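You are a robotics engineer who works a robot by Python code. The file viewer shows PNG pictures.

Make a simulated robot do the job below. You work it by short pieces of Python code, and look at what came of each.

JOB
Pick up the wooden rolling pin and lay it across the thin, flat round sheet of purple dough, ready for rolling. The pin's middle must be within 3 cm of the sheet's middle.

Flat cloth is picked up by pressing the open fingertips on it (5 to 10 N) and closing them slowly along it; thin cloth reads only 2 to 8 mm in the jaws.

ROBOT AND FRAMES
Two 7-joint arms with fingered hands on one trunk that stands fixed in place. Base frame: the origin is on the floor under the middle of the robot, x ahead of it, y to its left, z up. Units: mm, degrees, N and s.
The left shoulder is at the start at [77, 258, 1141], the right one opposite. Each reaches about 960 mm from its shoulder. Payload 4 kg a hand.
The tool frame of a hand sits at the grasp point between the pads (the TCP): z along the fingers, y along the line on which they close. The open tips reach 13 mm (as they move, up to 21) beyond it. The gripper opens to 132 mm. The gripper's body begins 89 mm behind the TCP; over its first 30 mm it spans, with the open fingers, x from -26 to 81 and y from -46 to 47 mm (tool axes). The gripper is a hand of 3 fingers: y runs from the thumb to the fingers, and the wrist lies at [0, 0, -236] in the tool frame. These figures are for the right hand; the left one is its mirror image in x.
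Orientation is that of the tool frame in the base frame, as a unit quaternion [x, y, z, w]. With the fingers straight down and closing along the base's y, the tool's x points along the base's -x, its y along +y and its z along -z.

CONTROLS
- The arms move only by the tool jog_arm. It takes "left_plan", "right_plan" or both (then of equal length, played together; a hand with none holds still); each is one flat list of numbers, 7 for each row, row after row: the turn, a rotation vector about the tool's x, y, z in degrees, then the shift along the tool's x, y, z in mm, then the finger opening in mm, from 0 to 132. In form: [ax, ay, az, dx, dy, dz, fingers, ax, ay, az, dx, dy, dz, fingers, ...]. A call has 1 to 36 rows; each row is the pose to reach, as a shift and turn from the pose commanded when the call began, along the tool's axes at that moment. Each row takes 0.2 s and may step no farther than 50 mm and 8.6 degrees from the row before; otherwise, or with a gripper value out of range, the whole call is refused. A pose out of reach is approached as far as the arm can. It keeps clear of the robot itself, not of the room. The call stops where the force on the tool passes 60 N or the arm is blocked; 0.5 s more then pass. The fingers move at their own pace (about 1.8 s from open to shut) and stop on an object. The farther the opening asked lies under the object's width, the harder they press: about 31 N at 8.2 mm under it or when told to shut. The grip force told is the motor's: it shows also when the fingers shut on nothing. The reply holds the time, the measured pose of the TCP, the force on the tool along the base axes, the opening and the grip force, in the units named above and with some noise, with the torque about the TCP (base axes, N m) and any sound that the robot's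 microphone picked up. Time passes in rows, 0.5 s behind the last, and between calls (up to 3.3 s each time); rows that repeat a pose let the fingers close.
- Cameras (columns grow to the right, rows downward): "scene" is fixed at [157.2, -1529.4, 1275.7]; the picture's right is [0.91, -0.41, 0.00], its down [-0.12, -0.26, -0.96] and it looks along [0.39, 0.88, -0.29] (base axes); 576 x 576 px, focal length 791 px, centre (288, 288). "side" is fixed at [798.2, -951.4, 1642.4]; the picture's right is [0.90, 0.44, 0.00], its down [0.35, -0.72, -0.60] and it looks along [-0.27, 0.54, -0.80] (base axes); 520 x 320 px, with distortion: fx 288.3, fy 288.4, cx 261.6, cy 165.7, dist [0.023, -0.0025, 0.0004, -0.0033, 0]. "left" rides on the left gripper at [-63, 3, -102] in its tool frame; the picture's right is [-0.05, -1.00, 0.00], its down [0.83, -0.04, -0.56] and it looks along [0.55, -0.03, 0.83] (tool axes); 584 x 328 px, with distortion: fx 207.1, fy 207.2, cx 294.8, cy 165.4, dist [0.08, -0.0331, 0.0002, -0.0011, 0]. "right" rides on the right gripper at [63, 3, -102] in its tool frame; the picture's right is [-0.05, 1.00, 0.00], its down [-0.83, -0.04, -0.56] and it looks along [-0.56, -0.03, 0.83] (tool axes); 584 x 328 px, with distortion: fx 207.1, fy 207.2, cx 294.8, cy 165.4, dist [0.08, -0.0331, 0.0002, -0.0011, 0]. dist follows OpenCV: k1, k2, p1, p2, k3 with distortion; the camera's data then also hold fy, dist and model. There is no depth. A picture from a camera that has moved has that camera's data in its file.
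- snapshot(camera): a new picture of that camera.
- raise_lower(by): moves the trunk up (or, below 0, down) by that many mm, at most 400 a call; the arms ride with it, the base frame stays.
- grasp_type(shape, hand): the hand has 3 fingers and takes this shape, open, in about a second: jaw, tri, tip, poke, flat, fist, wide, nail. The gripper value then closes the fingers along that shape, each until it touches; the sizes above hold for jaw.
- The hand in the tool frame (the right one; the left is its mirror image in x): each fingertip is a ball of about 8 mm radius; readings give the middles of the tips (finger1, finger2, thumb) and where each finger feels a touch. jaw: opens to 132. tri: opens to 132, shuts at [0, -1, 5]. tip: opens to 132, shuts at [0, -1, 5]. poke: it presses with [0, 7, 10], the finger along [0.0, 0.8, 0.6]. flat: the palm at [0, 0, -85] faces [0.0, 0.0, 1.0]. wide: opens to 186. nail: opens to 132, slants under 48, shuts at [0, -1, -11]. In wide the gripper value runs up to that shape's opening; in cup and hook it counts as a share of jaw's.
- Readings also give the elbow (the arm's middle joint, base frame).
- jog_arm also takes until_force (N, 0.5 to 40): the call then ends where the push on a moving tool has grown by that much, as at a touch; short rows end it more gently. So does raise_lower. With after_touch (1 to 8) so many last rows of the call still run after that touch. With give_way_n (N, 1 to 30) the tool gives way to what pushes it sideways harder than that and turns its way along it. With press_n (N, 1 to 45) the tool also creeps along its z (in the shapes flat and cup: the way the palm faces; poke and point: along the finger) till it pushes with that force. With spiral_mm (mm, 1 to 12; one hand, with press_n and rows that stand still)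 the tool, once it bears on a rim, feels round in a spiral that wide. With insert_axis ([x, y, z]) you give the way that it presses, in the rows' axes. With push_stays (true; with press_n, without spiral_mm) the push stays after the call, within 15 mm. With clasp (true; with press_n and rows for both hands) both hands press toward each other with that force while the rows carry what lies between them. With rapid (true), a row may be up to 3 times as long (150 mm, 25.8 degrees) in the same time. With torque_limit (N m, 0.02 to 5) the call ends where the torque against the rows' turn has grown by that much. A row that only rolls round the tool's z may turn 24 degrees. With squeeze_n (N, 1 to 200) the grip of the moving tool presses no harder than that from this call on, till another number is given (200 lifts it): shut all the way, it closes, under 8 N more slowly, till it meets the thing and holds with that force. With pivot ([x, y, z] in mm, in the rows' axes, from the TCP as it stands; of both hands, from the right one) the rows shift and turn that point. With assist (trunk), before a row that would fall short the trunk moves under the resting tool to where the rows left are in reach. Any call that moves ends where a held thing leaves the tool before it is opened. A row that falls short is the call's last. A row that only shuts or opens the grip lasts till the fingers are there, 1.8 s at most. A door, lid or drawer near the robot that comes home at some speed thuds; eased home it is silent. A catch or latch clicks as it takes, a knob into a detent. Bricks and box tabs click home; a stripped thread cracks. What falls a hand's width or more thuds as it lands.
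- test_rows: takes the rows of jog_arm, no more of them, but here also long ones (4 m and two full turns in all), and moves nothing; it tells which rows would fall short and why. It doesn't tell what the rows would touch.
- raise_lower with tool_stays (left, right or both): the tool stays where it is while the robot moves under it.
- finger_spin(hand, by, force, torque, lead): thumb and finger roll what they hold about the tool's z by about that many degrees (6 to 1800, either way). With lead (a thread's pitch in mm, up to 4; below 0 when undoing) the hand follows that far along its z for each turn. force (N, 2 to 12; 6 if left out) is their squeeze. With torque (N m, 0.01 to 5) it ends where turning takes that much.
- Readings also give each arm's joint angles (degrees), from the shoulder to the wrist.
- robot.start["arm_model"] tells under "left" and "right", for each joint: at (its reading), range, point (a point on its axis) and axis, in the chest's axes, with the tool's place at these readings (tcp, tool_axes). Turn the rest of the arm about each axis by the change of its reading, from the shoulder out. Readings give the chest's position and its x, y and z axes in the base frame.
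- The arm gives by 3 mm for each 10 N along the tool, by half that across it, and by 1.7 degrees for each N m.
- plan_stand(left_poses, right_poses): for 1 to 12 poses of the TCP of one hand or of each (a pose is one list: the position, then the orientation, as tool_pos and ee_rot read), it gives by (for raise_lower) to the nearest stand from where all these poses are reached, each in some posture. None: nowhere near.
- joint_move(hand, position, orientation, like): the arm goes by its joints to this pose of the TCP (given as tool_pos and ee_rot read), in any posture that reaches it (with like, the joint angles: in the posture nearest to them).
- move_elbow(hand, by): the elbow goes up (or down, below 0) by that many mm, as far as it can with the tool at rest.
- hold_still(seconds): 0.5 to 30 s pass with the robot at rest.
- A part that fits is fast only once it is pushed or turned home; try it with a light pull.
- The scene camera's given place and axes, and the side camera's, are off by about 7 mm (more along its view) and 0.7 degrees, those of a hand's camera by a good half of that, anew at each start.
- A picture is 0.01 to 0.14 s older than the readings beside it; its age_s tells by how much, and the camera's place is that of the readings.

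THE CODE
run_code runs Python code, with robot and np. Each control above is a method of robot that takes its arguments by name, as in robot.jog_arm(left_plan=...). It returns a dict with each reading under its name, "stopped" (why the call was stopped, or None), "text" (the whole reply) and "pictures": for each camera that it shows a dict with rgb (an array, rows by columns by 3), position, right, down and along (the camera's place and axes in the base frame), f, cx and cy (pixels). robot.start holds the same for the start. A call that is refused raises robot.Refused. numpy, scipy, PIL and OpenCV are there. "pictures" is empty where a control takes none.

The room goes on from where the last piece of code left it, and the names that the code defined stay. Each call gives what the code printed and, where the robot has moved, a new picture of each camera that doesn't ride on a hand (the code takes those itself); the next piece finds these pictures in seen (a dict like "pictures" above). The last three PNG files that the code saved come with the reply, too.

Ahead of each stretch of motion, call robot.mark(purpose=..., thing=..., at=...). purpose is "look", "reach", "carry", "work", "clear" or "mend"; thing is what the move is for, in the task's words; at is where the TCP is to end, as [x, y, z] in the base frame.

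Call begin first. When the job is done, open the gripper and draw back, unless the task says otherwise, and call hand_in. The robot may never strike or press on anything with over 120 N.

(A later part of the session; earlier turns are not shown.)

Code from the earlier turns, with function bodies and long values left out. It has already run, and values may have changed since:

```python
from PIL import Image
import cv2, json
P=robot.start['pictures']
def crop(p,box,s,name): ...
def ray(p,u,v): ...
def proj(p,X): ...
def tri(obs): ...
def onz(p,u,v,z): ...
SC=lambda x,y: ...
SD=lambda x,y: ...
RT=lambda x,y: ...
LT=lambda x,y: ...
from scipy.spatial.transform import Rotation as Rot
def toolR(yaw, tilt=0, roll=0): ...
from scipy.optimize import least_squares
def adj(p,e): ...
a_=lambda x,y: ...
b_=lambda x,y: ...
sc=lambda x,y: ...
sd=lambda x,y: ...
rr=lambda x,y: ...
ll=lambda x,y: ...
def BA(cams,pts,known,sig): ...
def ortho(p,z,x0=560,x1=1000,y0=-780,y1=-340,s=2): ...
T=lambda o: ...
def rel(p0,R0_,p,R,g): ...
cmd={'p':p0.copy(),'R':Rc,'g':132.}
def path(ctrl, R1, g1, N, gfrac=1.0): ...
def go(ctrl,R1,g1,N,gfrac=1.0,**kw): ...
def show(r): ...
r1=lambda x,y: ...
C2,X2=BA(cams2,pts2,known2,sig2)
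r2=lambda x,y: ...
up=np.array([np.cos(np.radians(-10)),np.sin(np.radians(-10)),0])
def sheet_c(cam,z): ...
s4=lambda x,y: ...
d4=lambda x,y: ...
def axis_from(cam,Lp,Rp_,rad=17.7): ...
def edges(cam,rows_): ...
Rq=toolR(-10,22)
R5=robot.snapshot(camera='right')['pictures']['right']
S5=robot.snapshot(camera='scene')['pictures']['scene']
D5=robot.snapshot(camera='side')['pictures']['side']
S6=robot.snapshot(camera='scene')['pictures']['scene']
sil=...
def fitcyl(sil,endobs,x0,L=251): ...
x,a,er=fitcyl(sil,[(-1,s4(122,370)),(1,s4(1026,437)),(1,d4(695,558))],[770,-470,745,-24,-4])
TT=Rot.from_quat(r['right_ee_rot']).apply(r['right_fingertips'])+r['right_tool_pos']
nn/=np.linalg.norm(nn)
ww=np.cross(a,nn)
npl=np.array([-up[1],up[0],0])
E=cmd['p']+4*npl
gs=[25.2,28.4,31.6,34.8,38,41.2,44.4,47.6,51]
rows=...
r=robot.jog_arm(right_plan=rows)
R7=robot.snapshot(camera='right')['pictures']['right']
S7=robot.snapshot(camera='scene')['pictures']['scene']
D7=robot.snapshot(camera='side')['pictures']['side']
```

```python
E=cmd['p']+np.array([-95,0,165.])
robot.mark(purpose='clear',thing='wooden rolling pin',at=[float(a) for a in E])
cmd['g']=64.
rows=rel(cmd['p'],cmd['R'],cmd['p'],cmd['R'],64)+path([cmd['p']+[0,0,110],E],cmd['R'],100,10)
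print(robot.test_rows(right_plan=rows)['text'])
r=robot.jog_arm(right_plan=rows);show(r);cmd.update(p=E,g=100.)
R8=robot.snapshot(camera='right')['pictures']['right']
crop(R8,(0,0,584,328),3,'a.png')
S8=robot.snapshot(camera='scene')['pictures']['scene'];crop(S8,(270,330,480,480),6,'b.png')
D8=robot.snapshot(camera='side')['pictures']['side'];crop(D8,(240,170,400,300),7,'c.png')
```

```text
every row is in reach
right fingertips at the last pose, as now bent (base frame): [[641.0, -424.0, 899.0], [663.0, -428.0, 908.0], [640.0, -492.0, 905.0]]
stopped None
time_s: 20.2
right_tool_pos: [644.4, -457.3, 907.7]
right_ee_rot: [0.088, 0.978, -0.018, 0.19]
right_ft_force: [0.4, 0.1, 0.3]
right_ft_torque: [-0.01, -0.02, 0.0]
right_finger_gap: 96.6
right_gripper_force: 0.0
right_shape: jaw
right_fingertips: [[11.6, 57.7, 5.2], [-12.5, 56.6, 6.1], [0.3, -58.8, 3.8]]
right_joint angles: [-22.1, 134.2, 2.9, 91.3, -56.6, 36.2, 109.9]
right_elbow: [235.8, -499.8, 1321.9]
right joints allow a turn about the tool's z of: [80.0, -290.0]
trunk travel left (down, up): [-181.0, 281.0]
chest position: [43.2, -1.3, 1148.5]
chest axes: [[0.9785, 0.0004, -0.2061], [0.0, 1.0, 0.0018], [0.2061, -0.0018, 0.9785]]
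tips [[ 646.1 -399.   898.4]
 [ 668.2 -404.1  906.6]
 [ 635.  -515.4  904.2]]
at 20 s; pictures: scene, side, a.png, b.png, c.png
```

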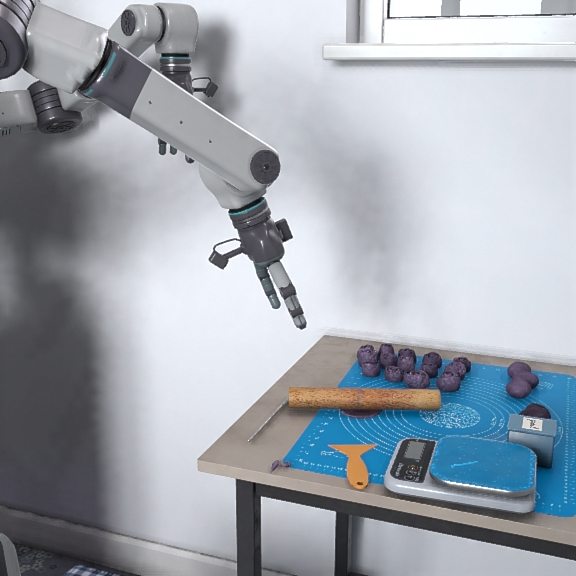

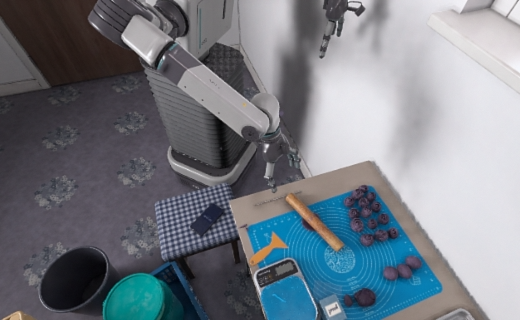

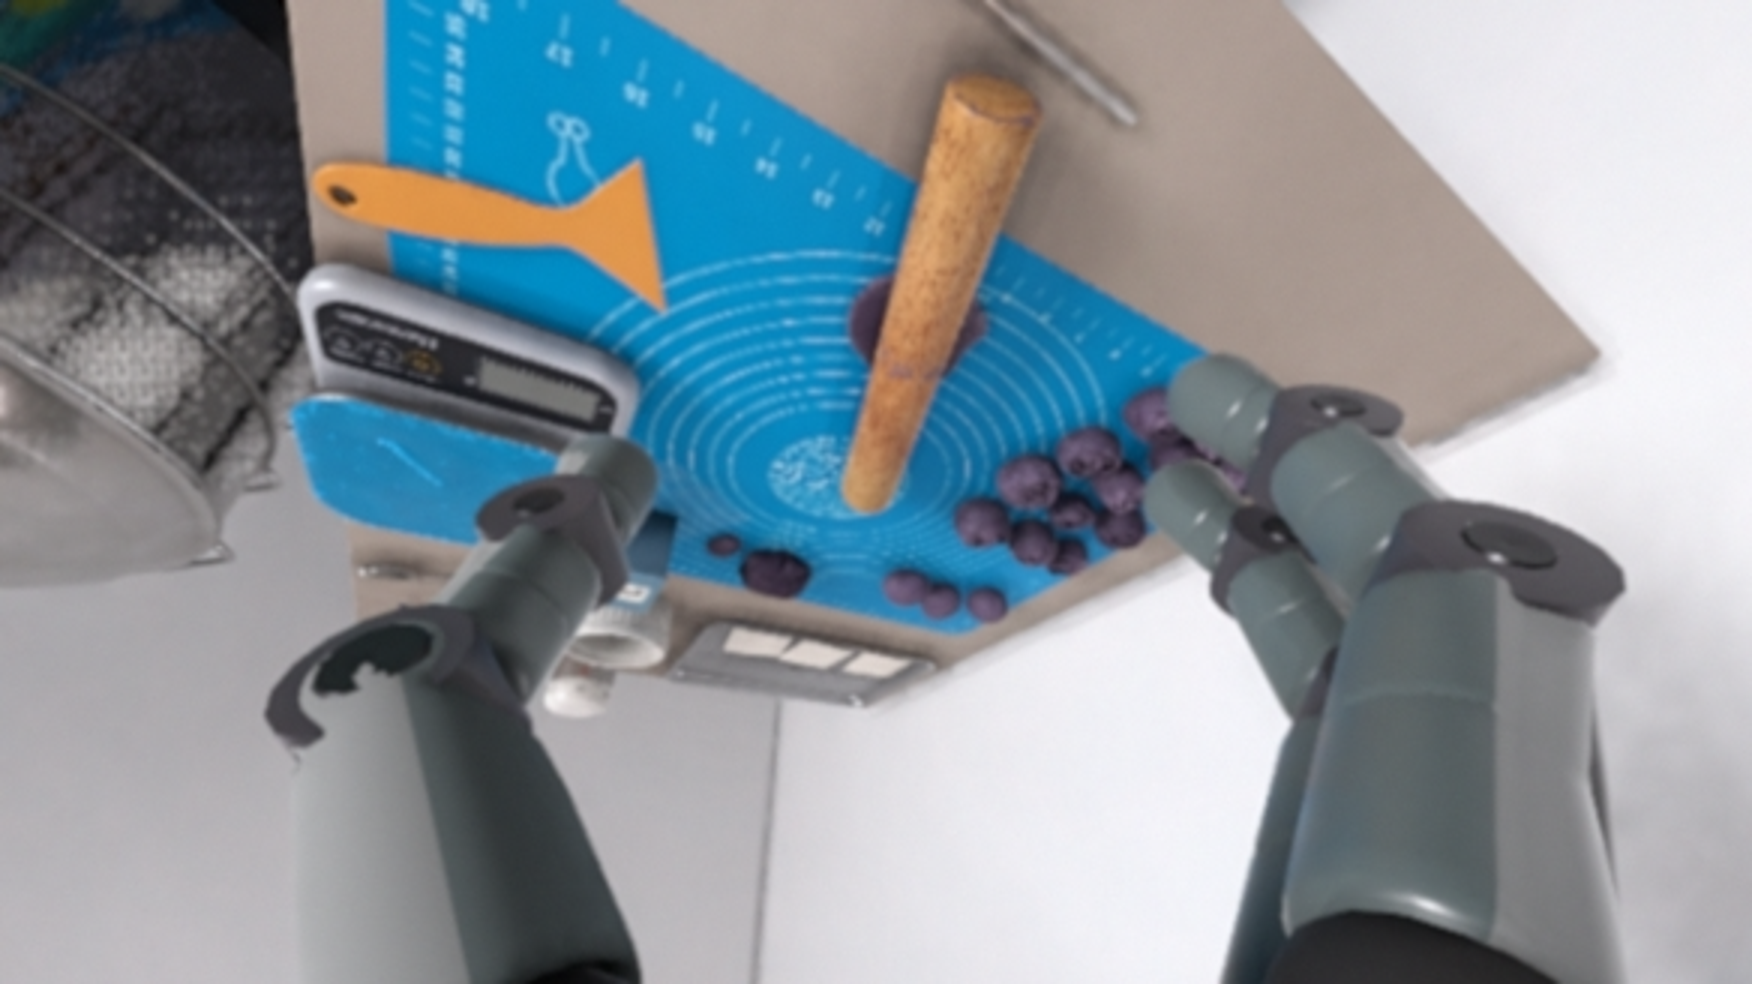

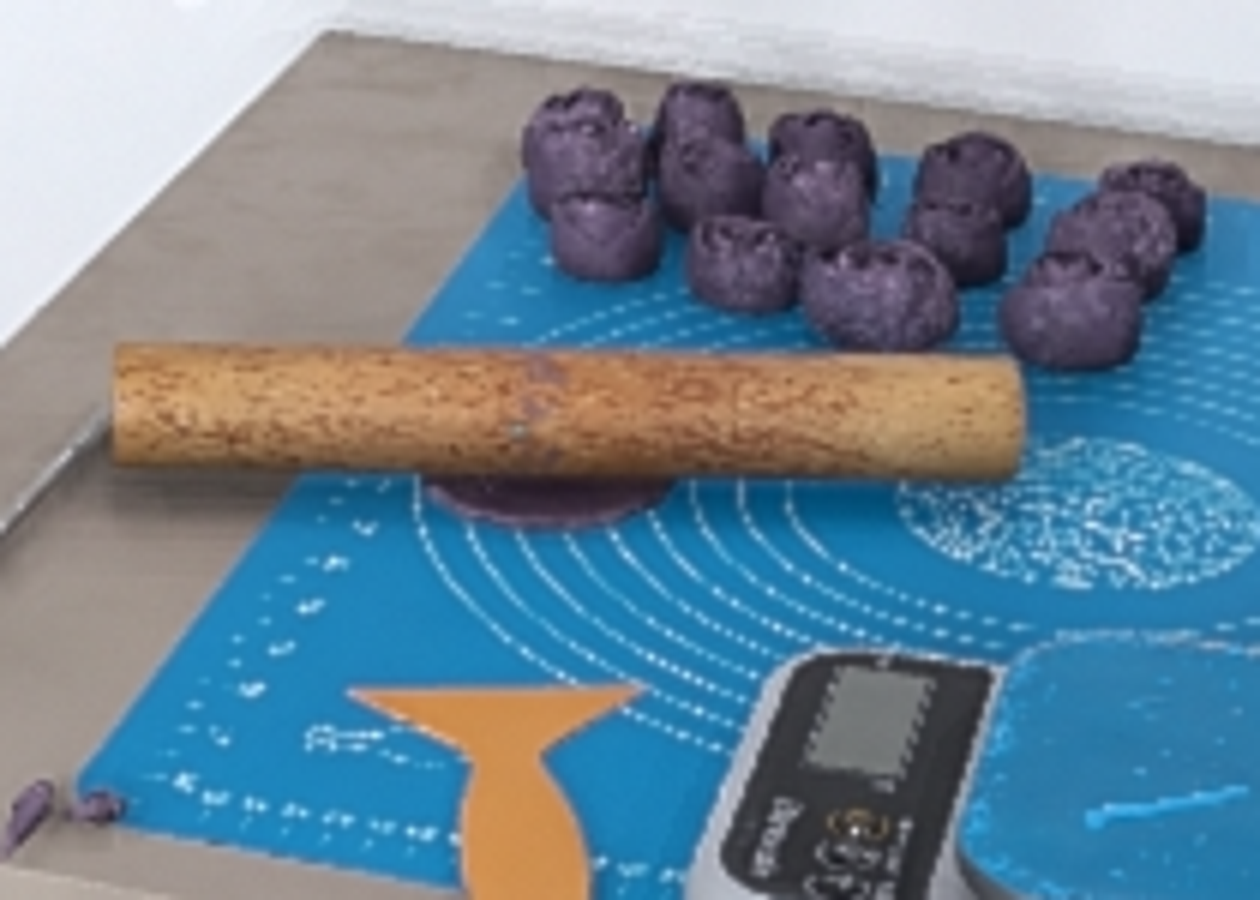

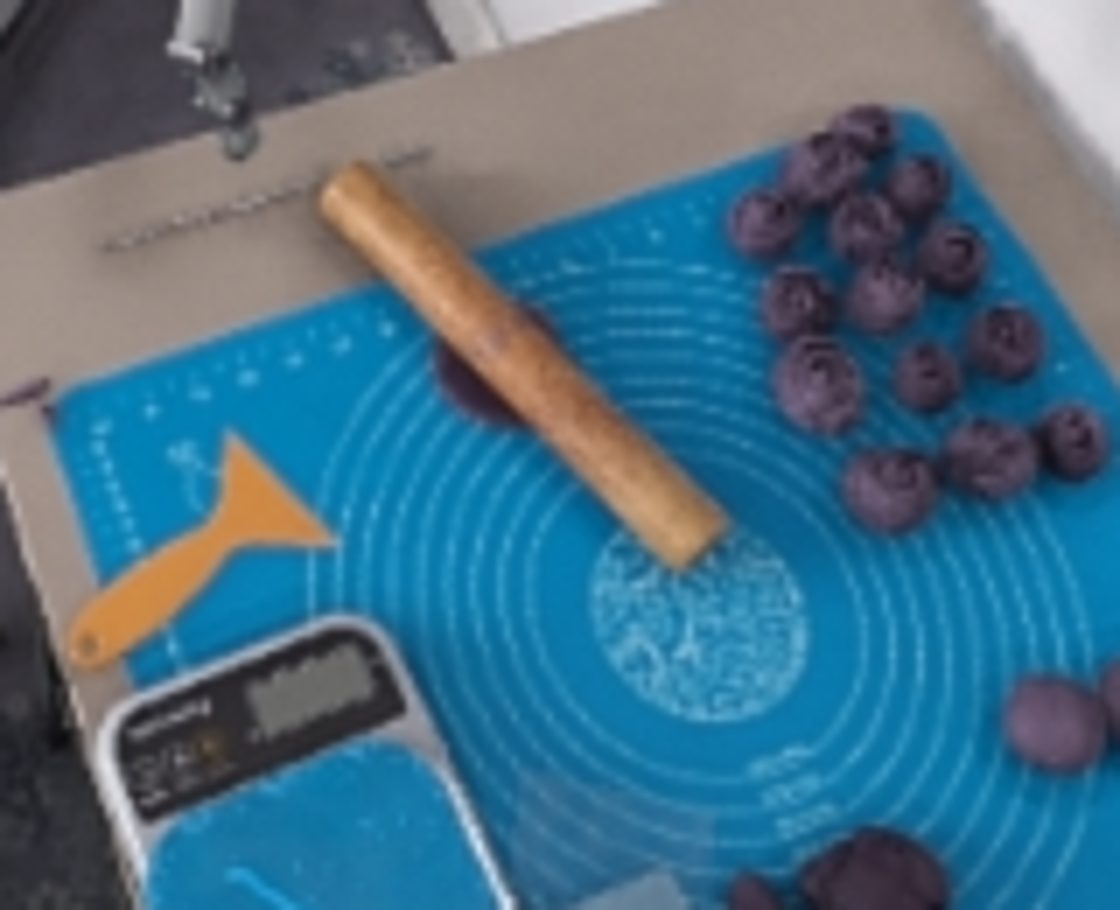

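```python
A8=tri([s4(114,404),d4(340,182),(R8,993/3,98/3)]);B8=tri([s4(1018,420),d4(702,548),(R8,868/3,492/3)])
m8=(A8[0]+B8[0])/2;print(A8,B8,m8,'off',np.linalg.norm(m8[:2]-[771,-467.5]))
df=np.abs(cv2.blur(S8['rgb'],(3,3)).astype(int)-cv2.blur(P['scene']['rgb'],(3,3))).max(2)
Image.fromarray(np.clip(df*4,0,255).astype(np.uint8)).crop((190,320,576,540)).resize((1158,660)).save('a.png')
print('pin change since release',np.abs(cv2.blur(S8['rgb'],(3,3)).astype(int)-cv2.blur(S7['rgb'],(3,3)))[385:412,380:445].max())
```

```text
(array([ 659.9, -421.3,  742.5]), [0.7, 1.3, 1.1]) (array([ 886.4, -523.6,  737.8]), [2.0, 2.1, 1.6]) [ 773.15 -472.45  740.15] off 5.396758286230758
pin change since release 12
at 20 s; pictures: a.png
```

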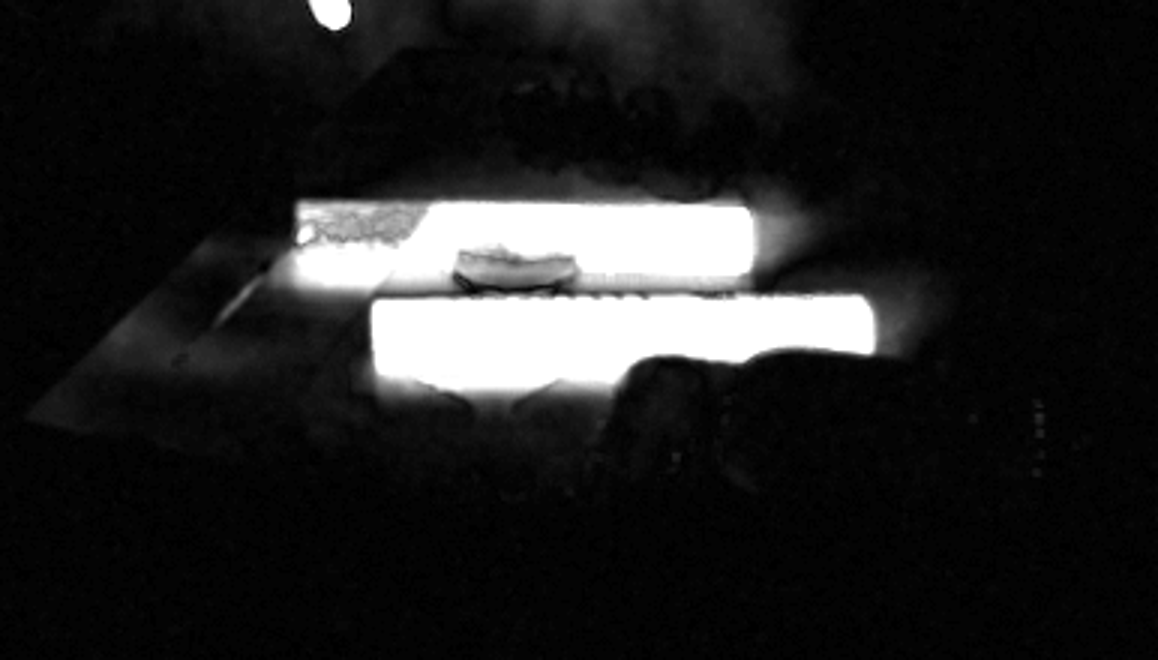

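Request:
hand_in()

```text
Handed in.
```

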